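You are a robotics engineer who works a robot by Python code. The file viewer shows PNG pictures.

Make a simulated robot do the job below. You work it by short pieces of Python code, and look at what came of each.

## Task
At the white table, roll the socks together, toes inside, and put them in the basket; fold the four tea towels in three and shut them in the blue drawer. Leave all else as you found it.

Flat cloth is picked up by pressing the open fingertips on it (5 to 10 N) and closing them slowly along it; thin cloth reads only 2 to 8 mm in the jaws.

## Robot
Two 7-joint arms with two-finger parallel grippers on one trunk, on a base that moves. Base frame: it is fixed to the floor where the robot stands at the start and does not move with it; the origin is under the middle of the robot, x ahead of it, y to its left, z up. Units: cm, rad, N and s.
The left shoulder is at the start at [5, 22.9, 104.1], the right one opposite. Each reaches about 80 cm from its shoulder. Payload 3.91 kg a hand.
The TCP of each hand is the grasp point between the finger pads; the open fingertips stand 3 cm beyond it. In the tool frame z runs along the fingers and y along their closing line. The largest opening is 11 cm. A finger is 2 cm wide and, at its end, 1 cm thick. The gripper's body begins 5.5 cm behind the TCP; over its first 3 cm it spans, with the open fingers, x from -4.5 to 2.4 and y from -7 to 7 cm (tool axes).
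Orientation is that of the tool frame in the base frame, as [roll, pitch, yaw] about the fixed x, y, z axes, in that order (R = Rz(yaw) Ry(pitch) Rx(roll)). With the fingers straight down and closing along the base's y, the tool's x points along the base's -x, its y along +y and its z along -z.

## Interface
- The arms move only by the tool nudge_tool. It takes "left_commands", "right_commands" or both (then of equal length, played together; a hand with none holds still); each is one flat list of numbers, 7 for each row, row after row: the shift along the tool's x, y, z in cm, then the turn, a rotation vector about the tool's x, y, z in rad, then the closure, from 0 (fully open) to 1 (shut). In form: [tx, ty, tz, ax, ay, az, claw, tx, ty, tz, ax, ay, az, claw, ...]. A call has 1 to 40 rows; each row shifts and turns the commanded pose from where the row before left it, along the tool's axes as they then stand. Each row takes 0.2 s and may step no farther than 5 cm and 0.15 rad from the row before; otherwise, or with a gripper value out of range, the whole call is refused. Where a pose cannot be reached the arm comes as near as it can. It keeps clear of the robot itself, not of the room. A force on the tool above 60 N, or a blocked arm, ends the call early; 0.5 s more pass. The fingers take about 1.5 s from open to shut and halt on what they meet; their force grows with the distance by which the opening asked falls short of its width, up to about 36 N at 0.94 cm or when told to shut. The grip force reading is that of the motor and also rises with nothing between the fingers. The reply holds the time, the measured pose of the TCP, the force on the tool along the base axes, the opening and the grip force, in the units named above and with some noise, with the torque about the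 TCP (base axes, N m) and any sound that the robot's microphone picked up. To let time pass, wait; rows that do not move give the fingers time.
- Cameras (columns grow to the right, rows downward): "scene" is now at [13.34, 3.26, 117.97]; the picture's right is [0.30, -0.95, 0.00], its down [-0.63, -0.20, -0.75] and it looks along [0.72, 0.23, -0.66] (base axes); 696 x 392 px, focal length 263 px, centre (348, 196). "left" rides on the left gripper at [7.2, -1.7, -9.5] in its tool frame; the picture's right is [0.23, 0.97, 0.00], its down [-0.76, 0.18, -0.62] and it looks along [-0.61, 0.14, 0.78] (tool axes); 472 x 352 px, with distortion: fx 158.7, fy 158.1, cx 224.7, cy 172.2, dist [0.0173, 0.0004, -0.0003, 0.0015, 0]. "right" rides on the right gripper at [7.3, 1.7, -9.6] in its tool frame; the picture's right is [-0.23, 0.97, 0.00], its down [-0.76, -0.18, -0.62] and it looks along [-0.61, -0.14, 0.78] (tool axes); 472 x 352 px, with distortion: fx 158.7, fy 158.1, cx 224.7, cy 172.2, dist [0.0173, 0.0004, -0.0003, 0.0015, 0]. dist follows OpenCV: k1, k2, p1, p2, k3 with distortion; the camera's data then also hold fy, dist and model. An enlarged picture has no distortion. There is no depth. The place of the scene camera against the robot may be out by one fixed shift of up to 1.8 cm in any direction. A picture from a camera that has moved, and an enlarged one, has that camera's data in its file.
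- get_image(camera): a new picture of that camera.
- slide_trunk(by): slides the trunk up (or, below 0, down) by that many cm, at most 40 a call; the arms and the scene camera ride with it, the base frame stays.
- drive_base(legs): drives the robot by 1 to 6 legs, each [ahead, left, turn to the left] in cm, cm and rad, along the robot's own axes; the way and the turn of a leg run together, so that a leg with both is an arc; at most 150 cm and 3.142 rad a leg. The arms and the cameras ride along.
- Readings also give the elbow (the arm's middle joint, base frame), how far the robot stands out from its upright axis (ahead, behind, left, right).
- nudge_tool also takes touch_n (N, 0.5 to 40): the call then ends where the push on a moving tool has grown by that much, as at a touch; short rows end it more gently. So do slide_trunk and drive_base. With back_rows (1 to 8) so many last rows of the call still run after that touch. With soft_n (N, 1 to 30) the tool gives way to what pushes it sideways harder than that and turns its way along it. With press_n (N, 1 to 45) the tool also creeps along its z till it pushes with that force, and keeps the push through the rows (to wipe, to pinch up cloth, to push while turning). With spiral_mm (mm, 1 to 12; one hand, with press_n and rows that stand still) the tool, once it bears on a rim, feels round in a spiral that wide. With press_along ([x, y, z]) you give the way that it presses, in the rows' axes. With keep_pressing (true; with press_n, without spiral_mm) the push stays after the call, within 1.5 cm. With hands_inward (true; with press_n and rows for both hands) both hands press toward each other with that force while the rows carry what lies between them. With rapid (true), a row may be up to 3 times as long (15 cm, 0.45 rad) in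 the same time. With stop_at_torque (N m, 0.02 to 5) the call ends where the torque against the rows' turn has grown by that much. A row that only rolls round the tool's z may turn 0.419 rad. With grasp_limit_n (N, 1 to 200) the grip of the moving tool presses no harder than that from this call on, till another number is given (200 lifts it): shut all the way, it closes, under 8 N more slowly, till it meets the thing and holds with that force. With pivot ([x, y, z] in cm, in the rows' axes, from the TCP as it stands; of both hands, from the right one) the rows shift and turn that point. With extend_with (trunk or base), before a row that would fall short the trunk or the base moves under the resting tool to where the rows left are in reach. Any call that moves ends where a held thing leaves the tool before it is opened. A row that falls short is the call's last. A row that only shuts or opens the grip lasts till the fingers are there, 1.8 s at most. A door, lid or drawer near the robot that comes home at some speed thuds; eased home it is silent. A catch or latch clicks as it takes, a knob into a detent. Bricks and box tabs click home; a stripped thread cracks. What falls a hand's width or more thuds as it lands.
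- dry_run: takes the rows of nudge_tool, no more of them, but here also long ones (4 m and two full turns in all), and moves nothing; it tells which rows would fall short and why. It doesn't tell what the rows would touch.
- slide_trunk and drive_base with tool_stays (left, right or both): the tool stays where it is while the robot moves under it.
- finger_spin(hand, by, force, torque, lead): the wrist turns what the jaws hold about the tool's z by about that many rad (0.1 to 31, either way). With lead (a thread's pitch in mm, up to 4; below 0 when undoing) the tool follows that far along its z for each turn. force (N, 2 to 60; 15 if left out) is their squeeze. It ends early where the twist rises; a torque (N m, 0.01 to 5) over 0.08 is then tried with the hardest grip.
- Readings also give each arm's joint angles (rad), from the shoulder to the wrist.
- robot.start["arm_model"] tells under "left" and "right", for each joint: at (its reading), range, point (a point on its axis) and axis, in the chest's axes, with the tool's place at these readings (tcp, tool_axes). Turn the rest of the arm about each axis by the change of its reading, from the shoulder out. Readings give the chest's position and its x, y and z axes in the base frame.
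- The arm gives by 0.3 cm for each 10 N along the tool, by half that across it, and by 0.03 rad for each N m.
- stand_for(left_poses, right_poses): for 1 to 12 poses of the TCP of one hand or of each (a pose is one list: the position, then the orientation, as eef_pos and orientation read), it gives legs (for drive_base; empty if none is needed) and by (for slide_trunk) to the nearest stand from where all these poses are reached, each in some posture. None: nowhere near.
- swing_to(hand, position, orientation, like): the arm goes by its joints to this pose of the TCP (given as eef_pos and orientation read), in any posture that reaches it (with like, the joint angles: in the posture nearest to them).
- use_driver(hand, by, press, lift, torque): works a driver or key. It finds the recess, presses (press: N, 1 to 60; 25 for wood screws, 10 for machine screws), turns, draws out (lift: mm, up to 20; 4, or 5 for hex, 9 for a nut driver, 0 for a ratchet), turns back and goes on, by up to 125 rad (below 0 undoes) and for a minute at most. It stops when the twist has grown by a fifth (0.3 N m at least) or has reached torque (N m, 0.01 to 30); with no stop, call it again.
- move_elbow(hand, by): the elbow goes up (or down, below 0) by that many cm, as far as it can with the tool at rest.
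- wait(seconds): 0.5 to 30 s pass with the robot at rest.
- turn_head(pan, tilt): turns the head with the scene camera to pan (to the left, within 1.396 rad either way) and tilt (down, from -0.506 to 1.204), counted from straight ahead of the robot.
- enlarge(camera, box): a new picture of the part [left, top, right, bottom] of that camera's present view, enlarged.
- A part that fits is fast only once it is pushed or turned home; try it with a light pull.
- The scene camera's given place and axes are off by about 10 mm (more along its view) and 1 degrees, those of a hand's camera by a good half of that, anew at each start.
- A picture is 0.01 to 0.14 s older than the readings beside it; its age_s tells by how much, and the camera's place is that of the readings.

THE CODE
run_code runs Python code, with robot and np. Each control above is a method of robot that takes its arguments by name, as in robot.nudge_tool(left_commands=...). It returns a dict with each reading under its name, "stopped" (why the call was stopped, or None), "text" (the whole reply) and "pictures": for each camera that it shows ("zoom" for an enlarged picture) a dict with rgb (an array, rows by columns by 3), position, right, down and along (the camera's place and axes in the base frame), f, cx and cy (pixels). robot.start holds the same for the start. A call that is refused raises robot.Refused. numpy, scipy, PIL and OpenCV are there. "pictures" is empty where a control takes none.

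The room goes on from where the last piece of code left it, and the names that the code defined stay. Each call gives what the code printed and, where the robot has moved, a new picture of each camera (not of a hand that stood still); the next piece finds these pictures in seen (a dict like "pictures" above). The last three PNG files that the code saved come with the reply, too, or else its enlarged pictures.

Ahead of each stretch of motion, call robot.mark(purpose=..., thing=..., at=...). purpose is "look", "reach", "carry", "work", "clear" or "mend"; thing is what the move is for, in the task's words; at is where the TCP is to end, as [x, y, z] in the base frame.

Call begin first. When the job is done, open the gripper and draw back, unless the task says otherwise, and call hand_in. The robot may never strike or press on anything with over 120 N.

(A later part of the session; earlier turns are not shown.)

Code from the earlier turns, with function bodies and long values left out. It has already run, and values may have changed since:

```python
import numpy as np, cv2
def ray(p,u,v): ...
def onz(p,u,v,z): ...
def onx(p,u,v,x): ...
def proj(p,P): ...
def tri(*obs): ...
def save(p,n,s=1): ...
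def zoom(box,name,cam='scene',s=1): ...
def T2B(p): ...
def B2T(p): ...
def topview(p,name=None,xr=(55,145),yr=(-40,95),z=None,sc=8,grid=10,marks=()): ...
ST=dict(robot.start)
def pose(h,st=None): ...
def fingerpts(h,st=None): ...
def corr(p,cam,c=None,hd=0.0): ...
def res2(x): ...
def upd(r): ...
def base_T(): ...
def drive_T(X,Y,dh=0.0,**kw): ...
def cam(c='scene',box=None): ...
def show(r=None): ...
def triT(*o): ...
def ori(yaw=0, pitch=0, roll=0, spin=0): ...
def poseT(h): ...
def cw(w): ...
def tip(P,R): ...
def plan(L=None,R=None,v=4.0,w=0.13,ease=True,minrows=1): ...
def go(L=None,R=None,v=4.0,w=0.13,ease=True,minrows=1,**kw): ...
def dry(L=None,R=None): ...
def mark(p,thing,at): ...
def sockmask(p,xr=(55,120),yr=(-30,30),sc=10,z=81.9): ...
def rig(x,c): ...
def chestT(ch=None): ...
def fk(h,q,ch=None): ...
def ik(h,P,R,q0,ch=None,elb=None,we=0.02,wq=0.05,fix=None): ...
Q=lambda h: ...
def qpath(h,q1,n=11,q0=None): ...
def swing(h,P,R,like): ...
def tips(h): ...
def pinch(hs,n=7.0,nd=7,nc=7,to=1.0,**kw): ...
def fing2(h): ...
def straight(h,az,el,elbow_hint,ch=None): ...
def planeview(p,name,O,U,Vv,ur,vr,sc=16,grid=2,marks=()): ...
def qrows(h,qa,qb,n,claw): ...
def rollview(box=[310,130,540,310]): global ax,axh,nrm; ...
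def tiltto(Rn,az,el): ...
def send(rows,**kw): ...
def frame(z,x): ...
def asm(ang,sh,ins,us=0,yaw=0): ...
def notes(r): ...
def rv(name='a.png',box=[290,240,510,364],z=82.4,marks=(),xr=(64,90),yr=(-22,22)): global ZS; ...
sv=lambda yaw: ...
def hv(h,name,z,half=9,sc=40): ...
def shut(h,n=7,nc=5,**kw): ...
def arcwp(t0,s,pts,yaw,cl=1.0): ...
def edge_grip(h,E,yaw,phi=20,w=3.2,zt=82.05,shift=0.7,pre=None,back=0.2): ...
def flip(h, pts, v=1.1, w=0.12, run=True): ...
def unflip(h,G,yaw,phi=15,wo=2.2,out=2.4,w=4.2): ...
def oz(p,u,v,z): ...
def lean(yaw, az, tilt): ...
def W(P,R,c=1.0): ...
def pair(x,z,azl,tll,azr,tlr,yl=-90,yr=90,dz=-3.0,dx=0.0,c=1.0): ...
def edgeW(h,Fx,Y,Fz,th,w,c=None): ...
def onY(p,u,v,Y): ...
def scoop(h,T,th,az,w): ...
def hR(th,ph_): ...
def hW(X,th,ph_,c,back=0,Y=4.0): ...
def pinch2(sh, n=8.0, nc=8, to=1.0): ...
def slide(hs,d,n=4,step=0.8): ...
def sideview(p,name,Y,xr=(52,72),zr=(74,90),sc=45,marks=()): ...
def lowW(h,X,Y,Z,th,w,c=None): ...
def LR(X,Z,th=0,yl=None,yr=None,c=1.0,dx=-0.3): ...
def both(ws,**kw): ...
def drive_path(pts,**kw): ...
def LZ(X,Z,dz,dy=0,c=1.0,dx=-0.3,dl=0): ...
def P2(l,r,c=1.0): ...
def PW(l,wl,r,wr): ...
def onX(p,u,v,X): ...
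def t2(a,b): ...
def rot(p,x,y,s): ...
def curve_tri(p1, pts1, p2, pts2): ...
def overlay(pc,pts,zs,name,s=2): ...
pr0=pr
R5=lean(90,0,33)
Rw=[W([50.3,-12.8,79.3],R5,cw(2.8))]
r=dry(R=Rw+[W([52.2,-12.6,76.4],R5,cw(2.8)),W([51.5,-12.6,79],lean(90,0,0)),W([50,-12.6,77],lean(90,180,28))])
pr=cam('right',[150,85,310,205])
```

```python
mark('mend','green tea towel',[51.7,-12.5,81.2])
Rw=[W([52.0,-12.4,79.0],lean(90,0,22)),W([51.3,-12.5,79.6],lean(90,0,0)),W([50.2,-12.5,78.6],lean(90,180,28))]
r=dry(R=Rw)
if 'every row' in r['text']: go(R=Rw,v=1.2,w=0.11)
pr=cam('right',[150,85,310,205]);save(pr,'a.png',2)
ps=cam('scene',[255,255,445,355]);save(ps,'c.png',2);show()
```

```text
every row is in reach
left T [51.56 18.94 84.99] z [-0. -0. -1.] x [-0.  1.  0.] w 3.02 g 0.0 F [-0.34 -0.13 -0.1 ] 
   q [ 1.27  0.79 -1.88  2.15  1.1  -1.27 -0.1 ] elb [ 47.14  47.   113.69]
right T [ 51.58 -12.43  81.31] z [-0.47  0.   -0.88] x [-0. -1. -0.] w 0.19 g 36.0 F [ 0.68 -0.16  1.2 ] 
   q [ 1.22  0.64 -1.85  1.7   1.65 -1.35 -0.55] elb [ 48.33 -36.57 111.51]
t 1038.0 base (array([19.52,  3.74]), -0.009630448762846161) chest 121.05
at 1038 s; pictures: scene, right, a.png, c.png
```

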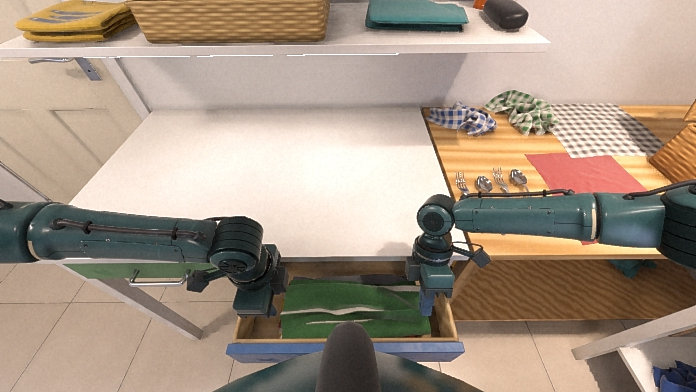

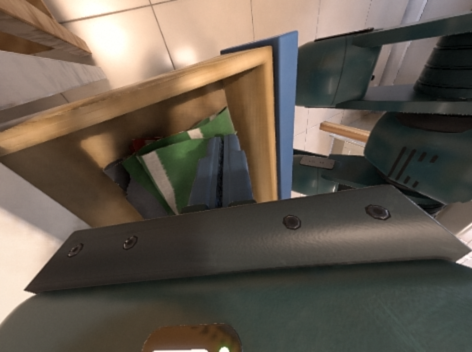

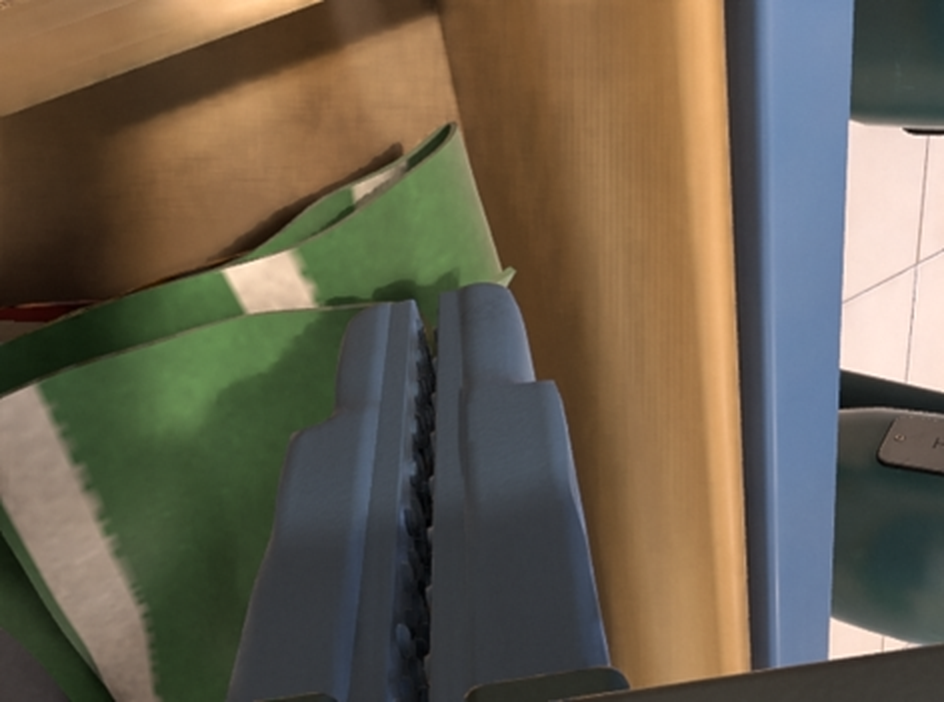

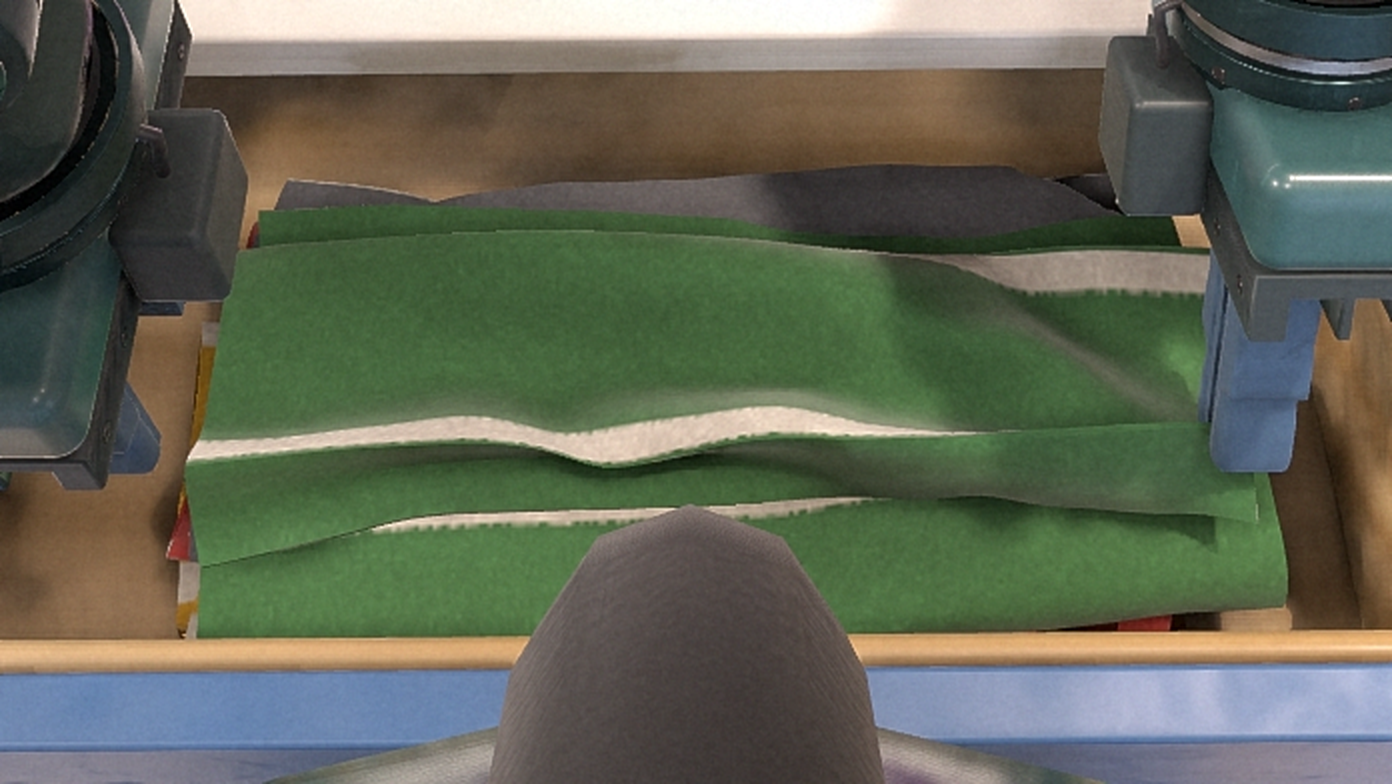

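```python
R6=lean(90,180,24)
mark('clear','green tea towel',[52,-13.5,85])
go(R=[W([50.3,-12.6,76.8],R6,1.0)],v=0.7,touch_n=8)
go(R=[W([50.2,-12.6,76.8],R6,cw(3.0))],minrows=4,ease=False)
go(R=[W([50.6,-13,79.5],lean(90,180,18),cw(3.2)),W([51,-13.6,82.5],lean(90,180,3),cw(3.2))],v=2)
upd(robot.wait(seconds=0.5))
pr=cam('right',[150,85,310,205]);save(pr,'a.png',2)
pl=cam('left',[150,85,310,205]);save(pl,'b.png',2)
ps=cam('scene',[255,255,445,355]);save(ps,'c.png',2);show()
```

```text
left T [51.56 18.94 84.99] z [-0. -0. -1.] x [-0.  1.  0.] w 3.02 g 0.1 F [-0.34 -0.13 -0.1 ] 
   q [ 1.27  0.79 -1.88  2.15  1.1  -1.27 -0.1 ] elb [ 47.14  47.   113.69]
right T [ 51.18 -13.61  85.48] z [-0.06  0.   -1.  ] x [-0.01 -1.   -0.  ] w 3.26 g 0.1 F [0.29 0.34 1.3 ] 
   q [ 1.32  0.83 -1.9   2.13  1.19 -1.25 -0.19] elb [ 45.65 -41.09 114.88]
t 1042.1 base (array([19.52,  3.74]), -0.009630448762846161) chest 121.15
at 1042 s; pictures: scene, right, a.png, b.png, c.png
```

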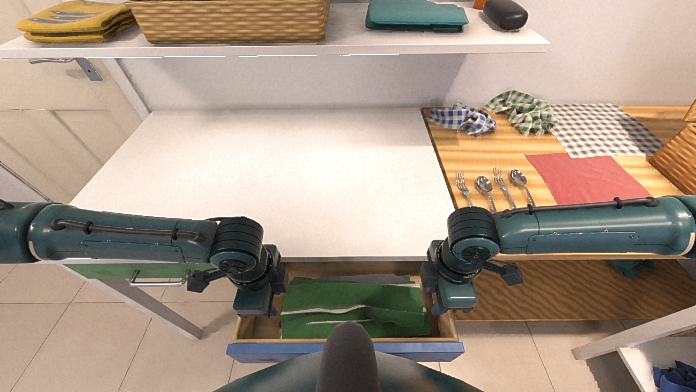

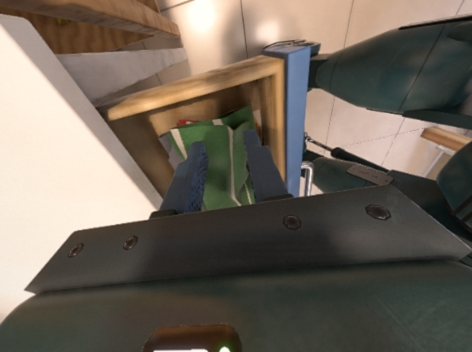

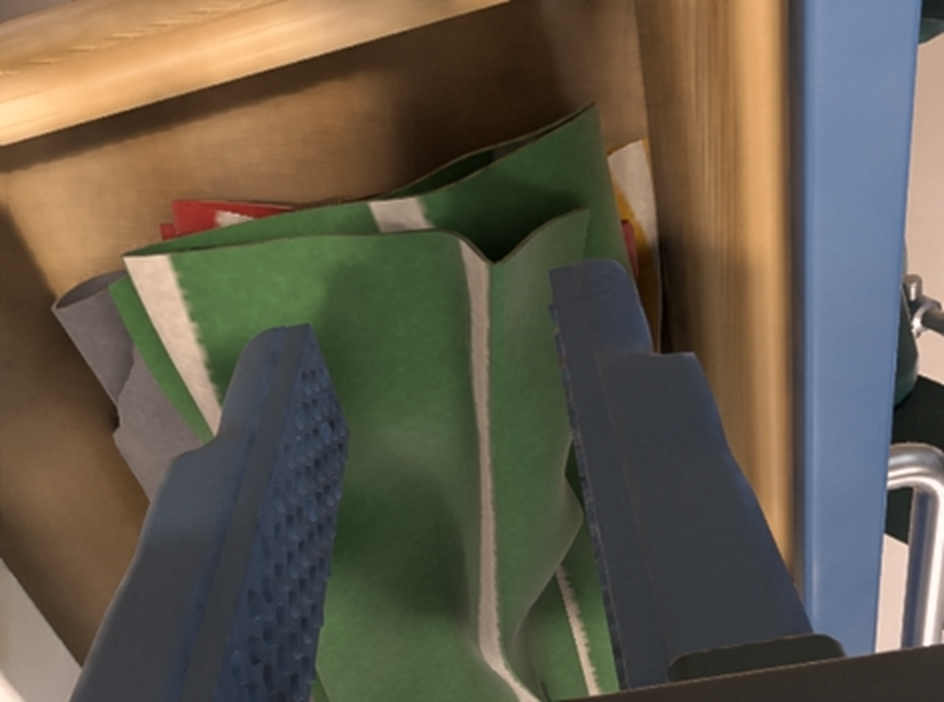

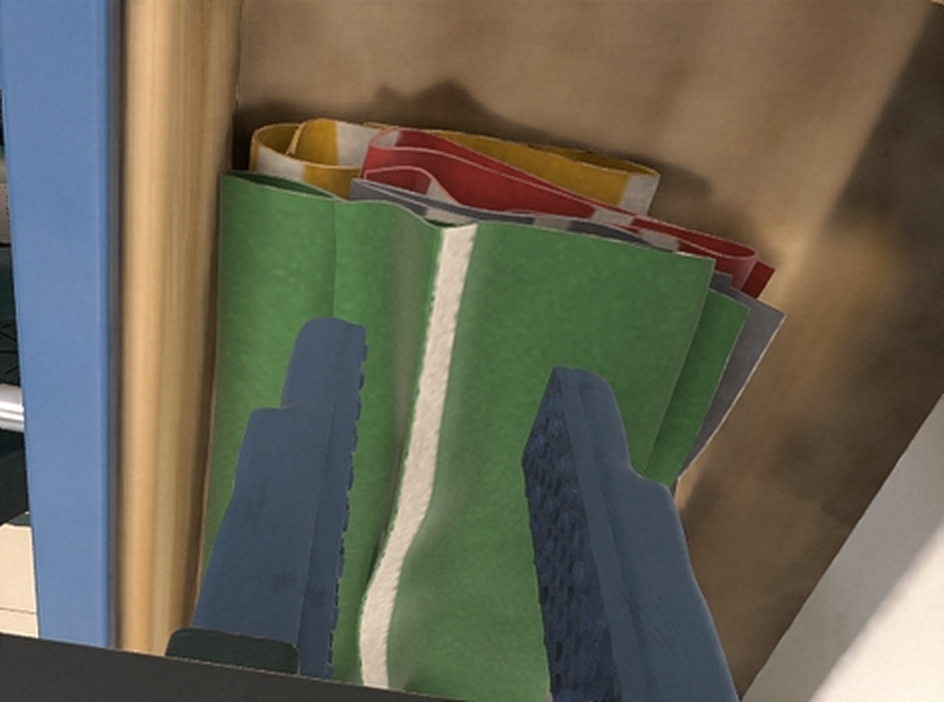

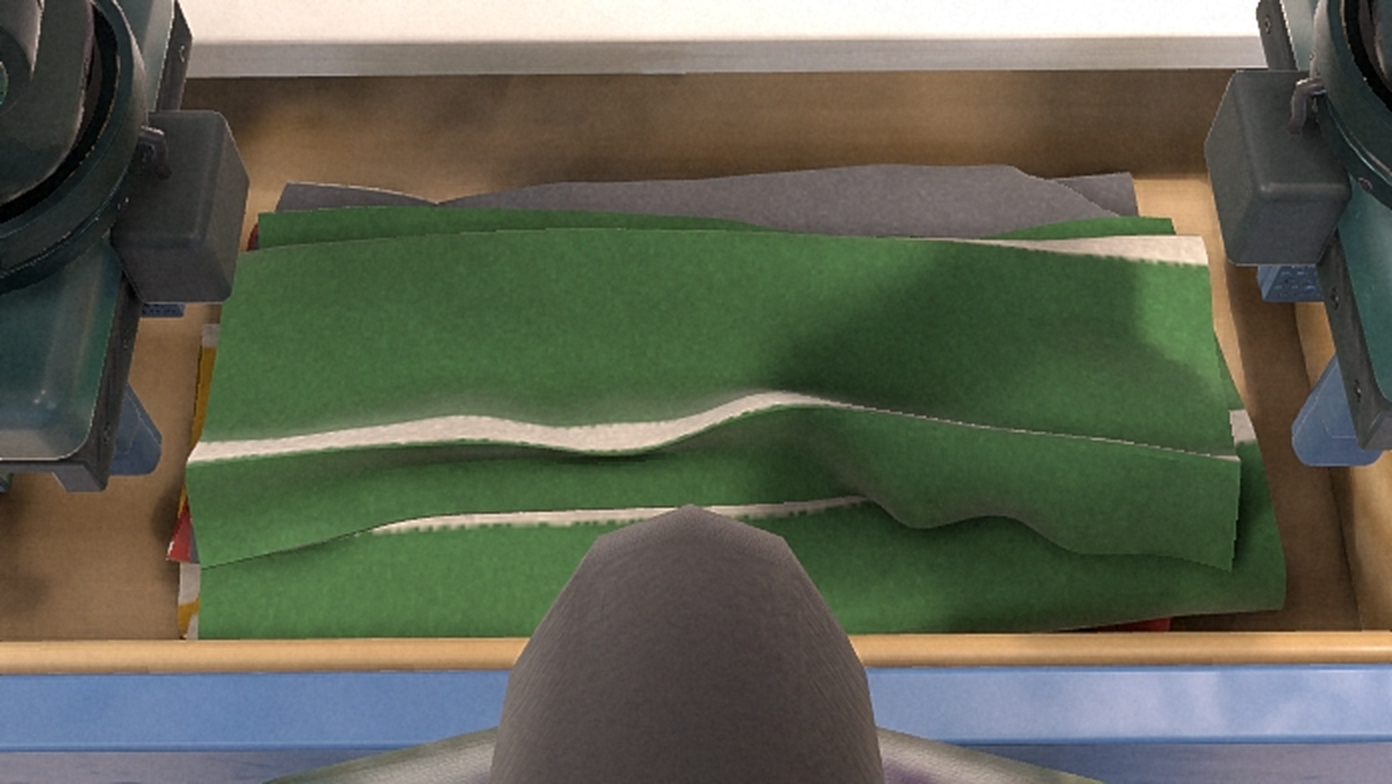

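```python
print('ridgeR',triT((ps,1238/2,457/2),(pr,490/2,262/2)),'cornerR',triT((ps,1232/2,570/2),(pr,588/2,210/2)))
ridge=[(190,452),(330,440),(470,428),(600,438),(700,420),(780,400),(870,408),(1000,428),(1130,443),(1238,457)]
overlay(pl,ridge,[75,76,77,78,79],'b.png');overlay(pr,ridge,[75,76,77,78,79],'a.png')
def thX(X): return float(np.interp(X,[39.3,44,52,58.5],[1,8,24,30]))
for Y in(3.8,2.0,1.0):
    Rw=[W([45,-6,85],ori(90),cw(3.5)),hW(39.3,1,0,cw(3.5),back=8,Y=Y),hW(39.3,1,0,cw(3.5),Y=Y)]+[hW(X,thX(X),0,cw(1.6),Y=Y) for X in(44,48,52,55,58.7)]
    r=dry(L=[W([50,28,92],ori(-90),cw(8))],R=Rw)
```

```text
ridgeR (array([ 50.54, -12.15,  76.66]), array([0.6, 0.6])) cornerR (array([ 48.12, -11.92,  74.75]), array([0.53, 0.53]))
every row is in reach
every row is in reach
every row is in reach
at 1042 s; pictures: scene, b.png, a.png
```

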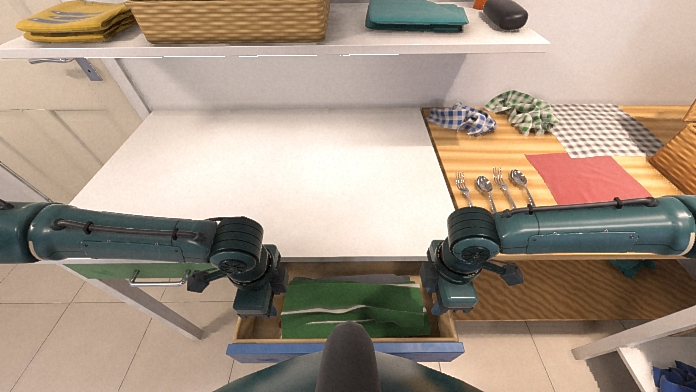

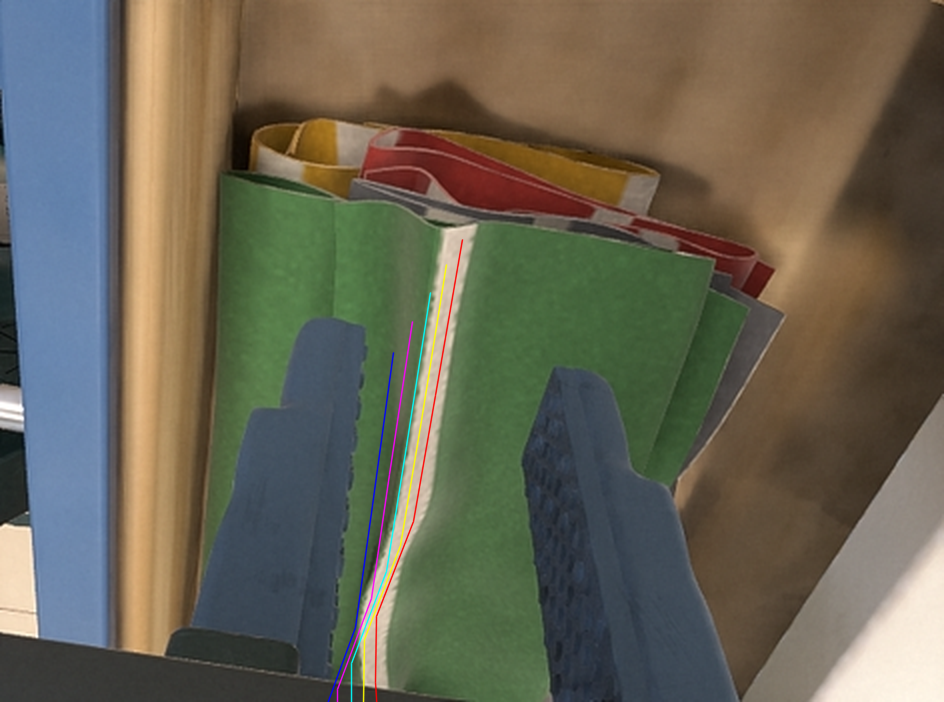

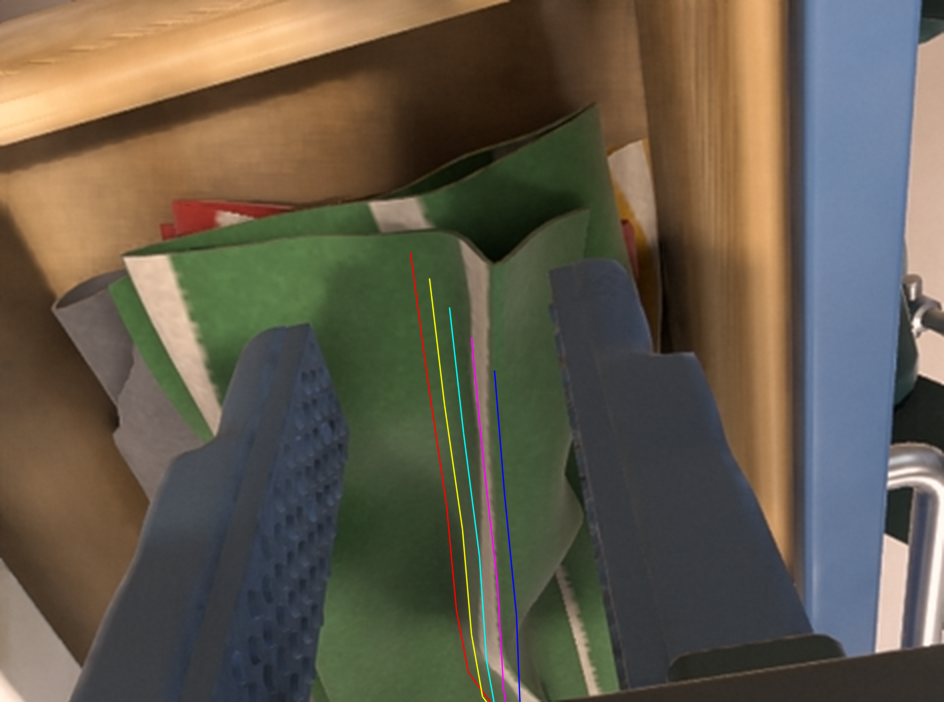

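```python
mark('reach','blue drawer',[39.3,2.5,82])
go(L=[W([51,24,88],ori(-90),cw(6)),W([49,30,94],ori(-90),0.0)],R=[W([45,-6,85],ori(90),cw(3.5)),hW(39.3,1,0,cw(3.5),back=7,Y=2.5)],v=3)
show()
hv('right','r.png',74.4,half=9,sc=40)
save(cam('right'),'a.png',1.5)
```

```text
left T [48.97 29.98 97.06] z [ 0. -0. -1.] x [0. 1. 0.] w 10.99 g 0.1 F [-0.34 -0.13 -0.1 ] 
   q [ 1.52  1.33 -1.74  2.44  1.4  -1.44 -0.44] elb [ 34.6   56.12 120.2 ]
right T [39.13  2.43 82.63] z [ 0.02 -0.   -1.  ] x [ 0. -1.  0.] w 3.55 g 0.0 F [0.24 0.15 1.6 ] 
   q [ 1.09  0.22 -1.96  2.15  0.89 -1.47  0.49] elb [ 51.28 -24.42 106.2 ]
t 1044.5 base (array([19.52,  3.74]), -0.009630448762846161) chest 121.0
at 1044 s; pictures: scene, right, left, r.png, a.png
```

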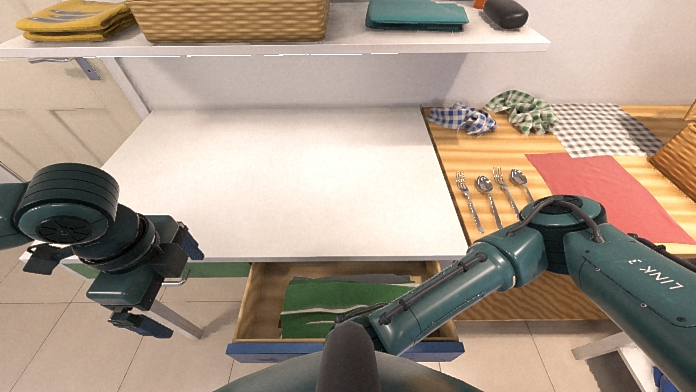

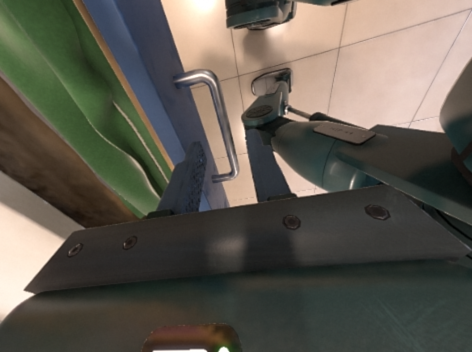

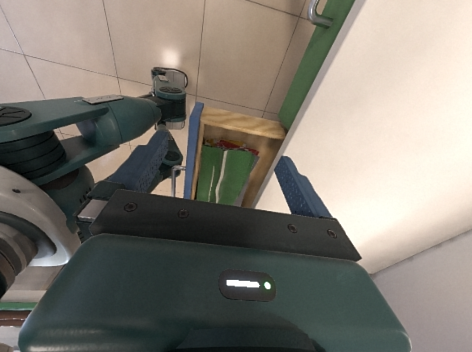

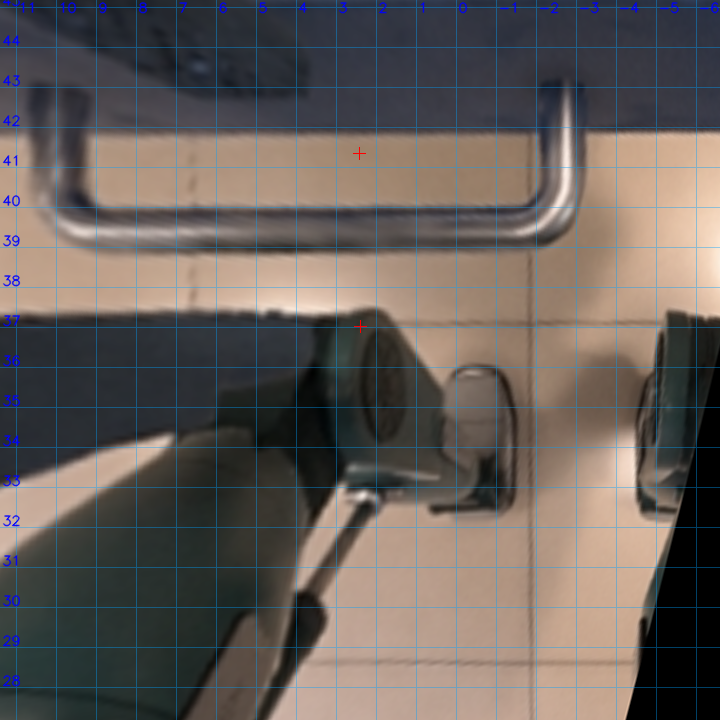

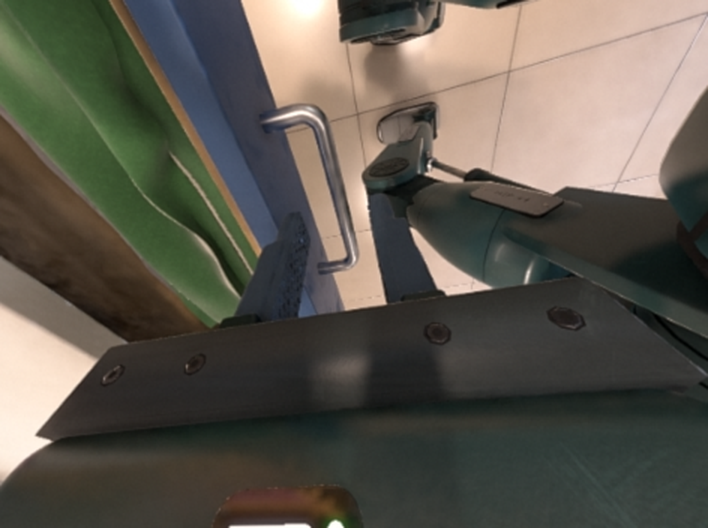

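```python
mark('reach','blue drawer',[39.4,3.3,75.7])
go(R=[hW(39.4,1,0,cw(2.5),back=4,Y=3.0),hW(39.4,1,0,cw(2.4),back=0.2,Y=3.3)],v=2)
print(ST['right_ft_force'])
mark('work','blue drawer',[47.8,3.3,75.7])
r=go(R=[hW(X,thX(X),0,cw(1.6),Y=3.3) for X in(41,44,48)],v=1.0,w=0.05,touch_n=25)
print(r['text'][:600]);show()
save(cam('left',[150,70,330,210]),'l.png',2)
```

```text
[0.2, 0.5, 1.3]
time: 1049.7
left_eef_pos: [40.87, 40.33, 97.04]
left_orientation: [3.138, 0.0, 1.798]
left_ft_force: [-0.2, -0.2, -0.1]
left_torque: [0.02, -0.03, -0.01]
left_width: 10.99
left_grasp_force: 0.0
left_joint angles: [1.518, 1.328, -1.742, 2.44, 1.389, -1.436, -0.436]
left_elbow: [21.01, 62.49, 120.32]
right_eef_pos: [45.65, 14.04, 75.58]
right_orientation: [-2.868, -0.001, -1.335]
right_ft_force: [-2.5, 0.2, 0.4]
right_torque: [-0.07, 0.04, 0.01]
right_width: 1.75
right_grasp_force: 1.1
right_joint angles: [1.063, 0.175, -2.075, 1.857, 0.614, -1.33, 0.431]
right_elbow: [54.81, -11.0, 105.3]
righ
left T [48.98 29.97 97.04] z [ 0. -0. -1.] x [0. 1. 0.] w 10.99 g 0.0 F [-0.24 -0.15 -0.1 ] 
   q [ 1.52  1.33 -1.74  2.44  1.39 -1.44 -0.44] elb [ 34.68  56.07 120.32]
right T [47.65  3.28 75.58] z [ 0.27  0.   -0.96] x [ 0.01 -1.    0.  ] w 1.75 g 1.1 F [-2.39  0.76  0.4 ] 
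   q [ 1.06  0.17 -2.08  1.86  0.61 -1.33  0.43] elb [ 50.87 -23.19 105.3 ]
t 1049.7 base (array([19.52,  3.74]), -0.009630448762846161) chest 121.17
at 1050 s; pictures: scene, right, l.png
```

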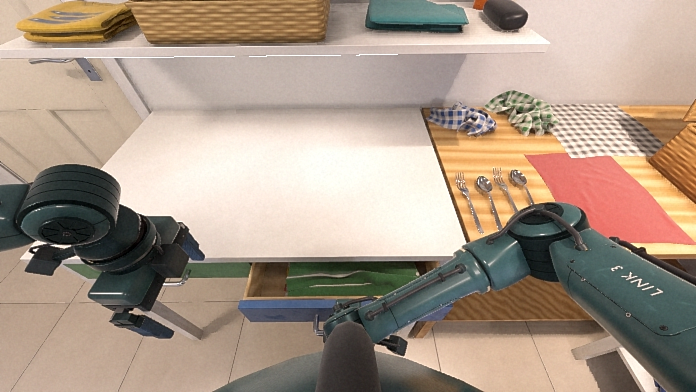

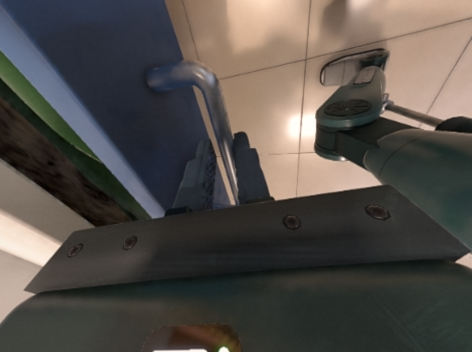

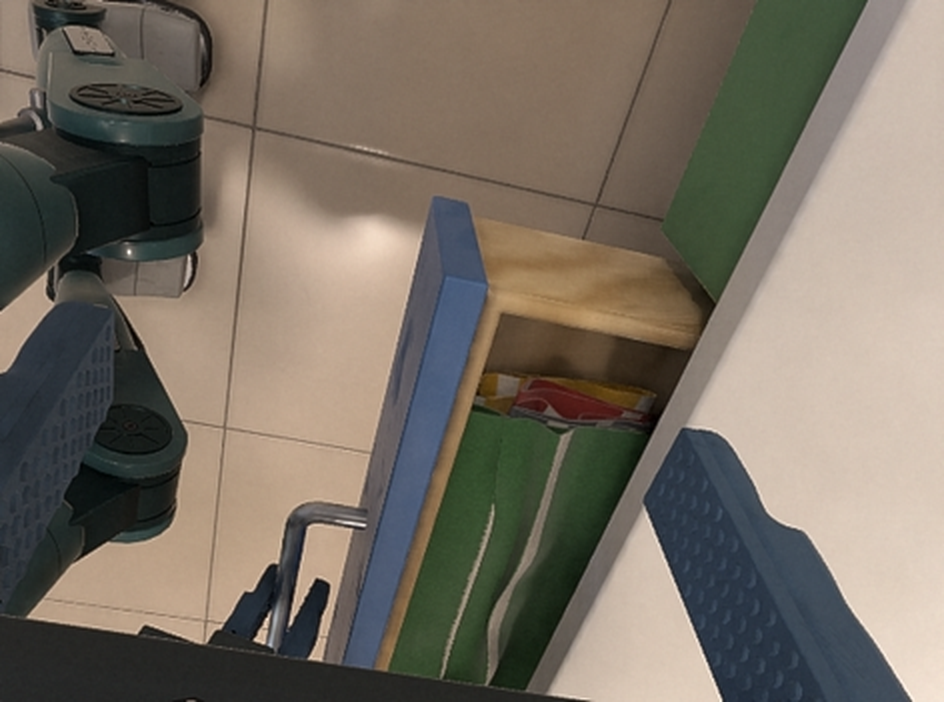

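```python
mark('work','blue drawer',[57.9,3.3,75.5])
r=go(R=[hW(X,thX(X),0,cw(1.6),Y=3.3) for X in(50,52,53)],v=1.0,w=0.05,touch_n=15)
show()
save(cam('left',[190,70,310,210]),'l.png',2)
save(cam('scene',[235,245,455,320]),'s.png',2)
```

```text
left T [48.97 29.97 97.04] z [ 0. -0. -1.] x [0. 1. 0.] w 10.99 g 0.1 F [-0.34 -0.13 -0.2 ] 
   q [ 1.52  1.33 -1.74  2.44  1.39 -1.44 -0.44] elb [ 34.68  56.07 120.32]
right T [52.42  3.32 75.61] z [ 0.42 -0.   -0.91] x [-0. -1.  0.] w 1.75 g 1.2 F [-2.49  0.79  0.4 ] 
   q [ 1.08  0.17 -2.09  1.78  0.49 -1.33  0.44] elb [ 51.1  -23.03 105.69]
t 1052.2 base (array([19.52,  3.74]), -0.009630448762846161) chest 121.17
at 1052 s; pictures: scene, right, l.png, s.png
```

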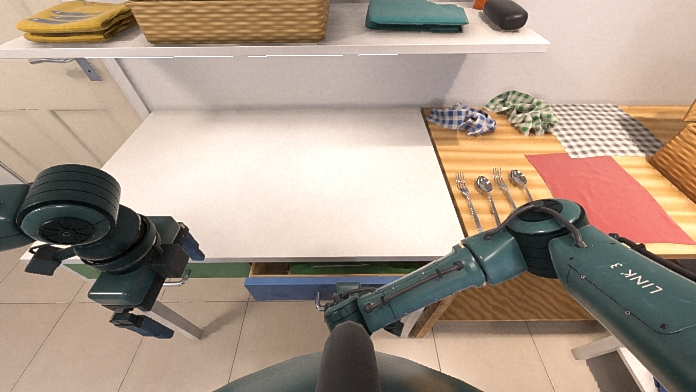

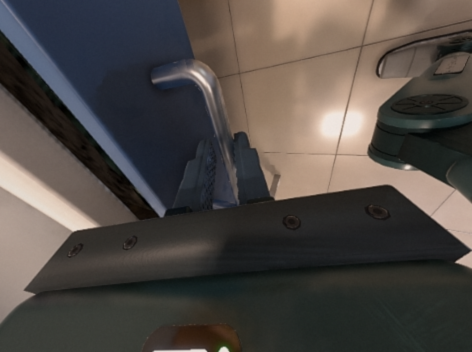

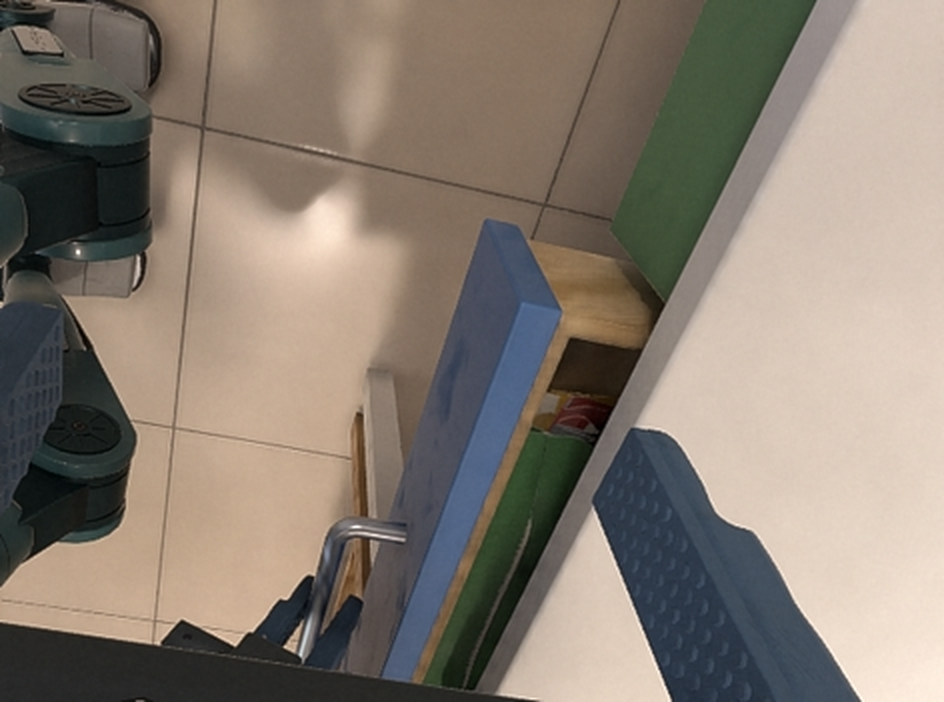

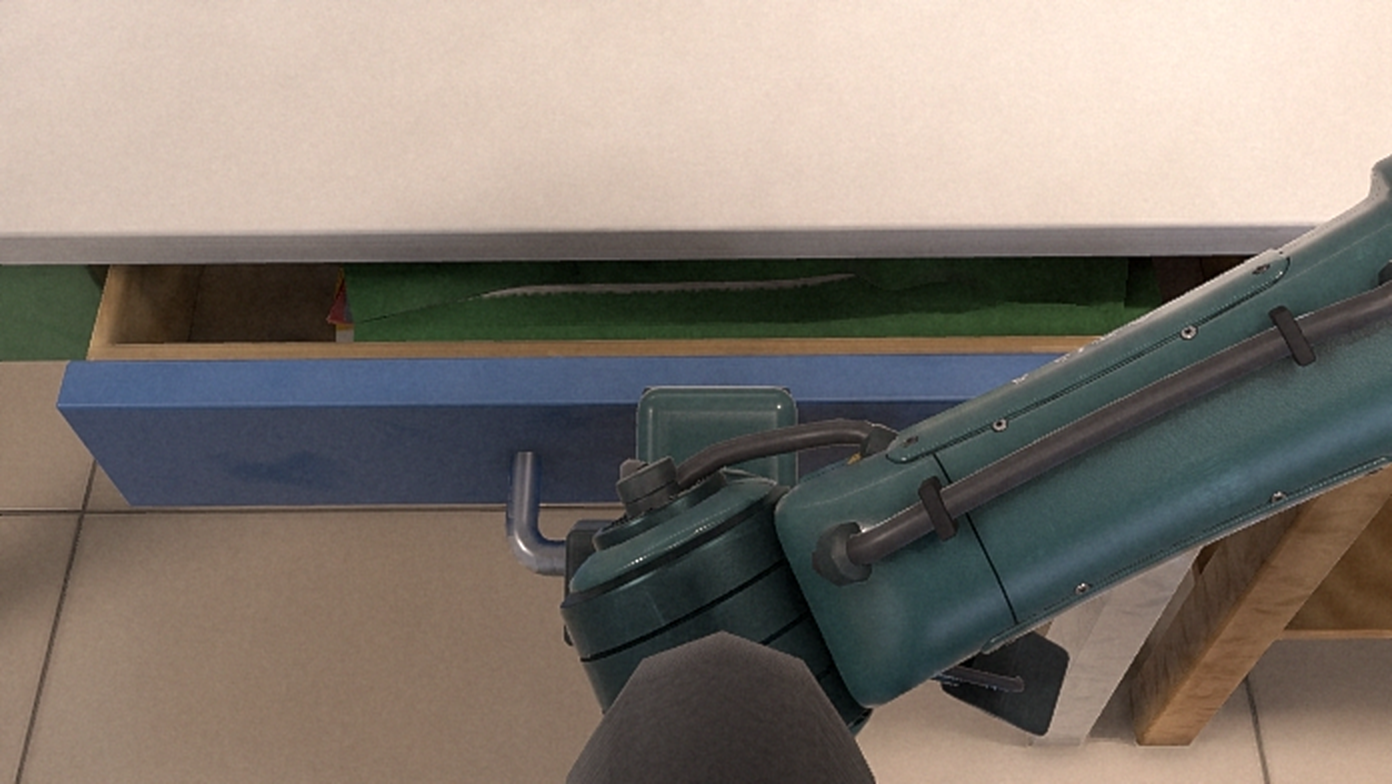

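```python
r=go(R=[hW(X,thX(X),0,cw(1.6),Y=3.3) for X in(55.5,57.5)],v=0.9,w=0.05,touch_n=12,ease=False)
if not r['stopped']:
    r=go(R=[hW(59.6,30,0,cw(1.6),Y=3.3)],v=0.22,w=0.05,touch_n=7,ease=False)
show();print([l for l in r['text'].split('\n') if 'sound' in l or 'heard' in l or 'stop' in l.lower()])
p,R=poseT('right');print('bar X',(p+1.3*R[:,2]))
save(cam('left',[190,70,310,210]),'l.png',2)
save(cam('scene',[40,235,460,320]),'s.png',2)
```

```text
>> stopped in row 10 (right hand): the force on the tool changed by as much as was asked; the commanded pose now lies on the row's line, as far along as the tool got
STOPPED stopped in row 10 (right hand): the force on the tool changed by as much as was asked; the commanded pose now lies on the row's line, as far along as the tool got
left T [48.98 29.98 97.04] z [ 0. -0. -1.] x [0. 1. 0.] w 10.99 g 0.1 F [-0.44 -0.1  -0.1 ] 
   q [ 1.52  1.33 -1.74  2.44  1.39 -1.44 -0.44] elb [ 34.68  56.07 120.32]
right T [58.28  3.25 75.41] z [ 0.49  0.   -0.87] x [-0. -1. -0.] w 1.54 g 2.1 F [-2.96  1.41 -2.1 ] 
   q [ 1.11  0.16 -2.08  1.66  0.46 -1.24  0.39] elb [ 51.66 -22.85 106.61]
t 1056.9 base (array([19.53,  3.75]), -0.009630448762846161) chest 121.1
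["stopped in row 10 (right hand): the force on the tool changed by as much as was asked; the commanded pose now lies on the row's line, as far along as the tool got"]
bar X [58.92  3.25 74.28]
at 1057 s; pictures: scene, right, l.png, s.png
```

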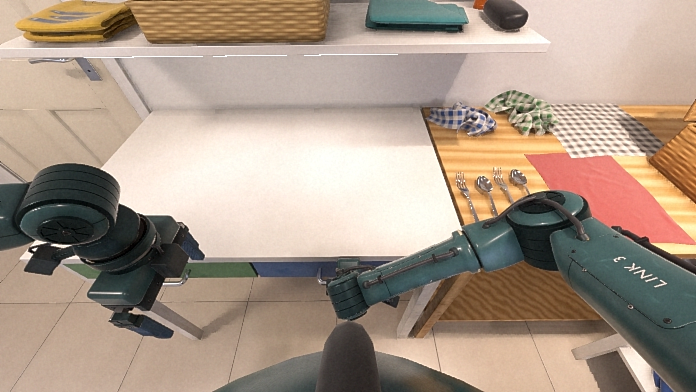

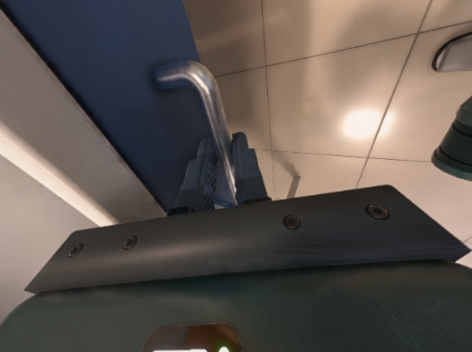

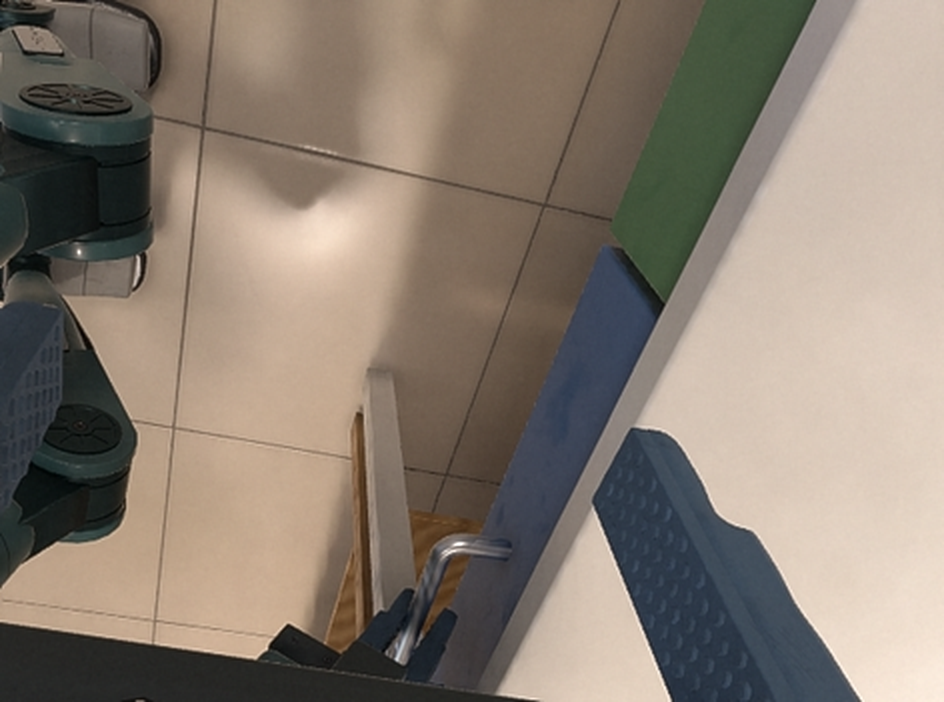

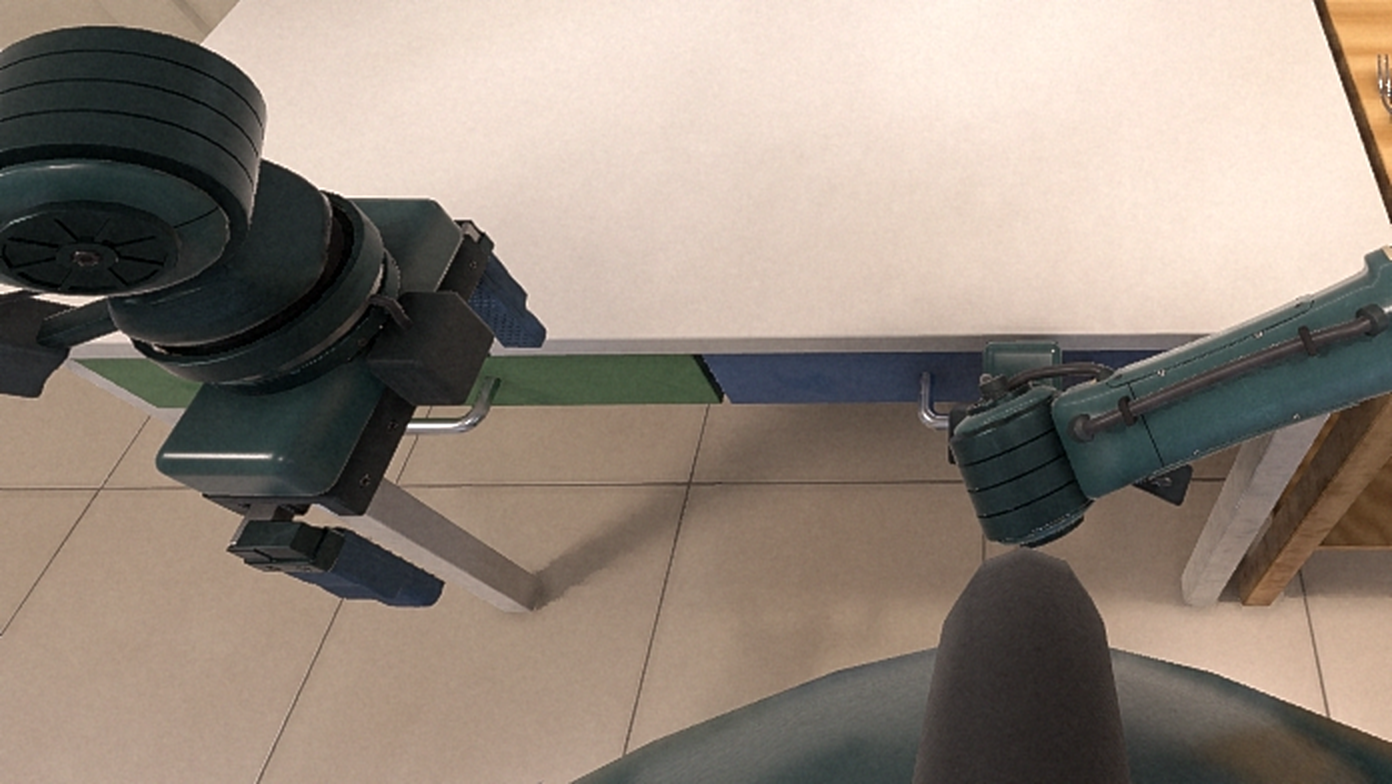

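```python
mark('clear','blue drawer',[49,-22,97])
r=go(R=[hW(58.5,30,0,cw(2.2),back=0.5,Y=3.3),hW(58.5,30,0,cw(2.3),back=4.5,Y=3.3)],v=1.5)
Rw=[W([52,-3,83],lean(90,0,18),cw(5)),W([49,-20,94],ori(90),0.0)]
r=dry(R=Rw)
if 'every row' in r['text']: go(R=Rw,v=3.2)
upd(robot.wait(seconds=1))
show()
save(cam('scene'),'s.png',2)
save(cam('scene',[150,235,490,310]),'d.png',2)
save(cam('right',[130,40,360,215]),'r.png',1.5)
```

```text
every row is in reach
left T [48.99 29.97 97.04] z [ 0. -0. -1.] x [0. 1. 0.] w 10.99 g 0.1 F [-0.44 -0.1  -0.1 ] 
   q [ 1.52  1.33 -1.74  2.44  1.39 -1.44 -0.44] elb [ 34.66  56.08 120.4 ]
right T [ 48.84 -19.9   97.05] z [ 0. -0. -1.] x [ 0. -1.  0.] w 10.99 g 0.1 F [0.05 0.19 1.  ] 
   q [ 1.65  1.18 -1.88  2.44  1.4  -1.4  -0.31] elb [ 37.82 -47.26 121.6 ]
t 1061.9 base (array([19.52,  3.74]), -0.009630448762846161) chest 121.2
at 1062 s; pictures: scene, right, s.png, d.png, r.png
```

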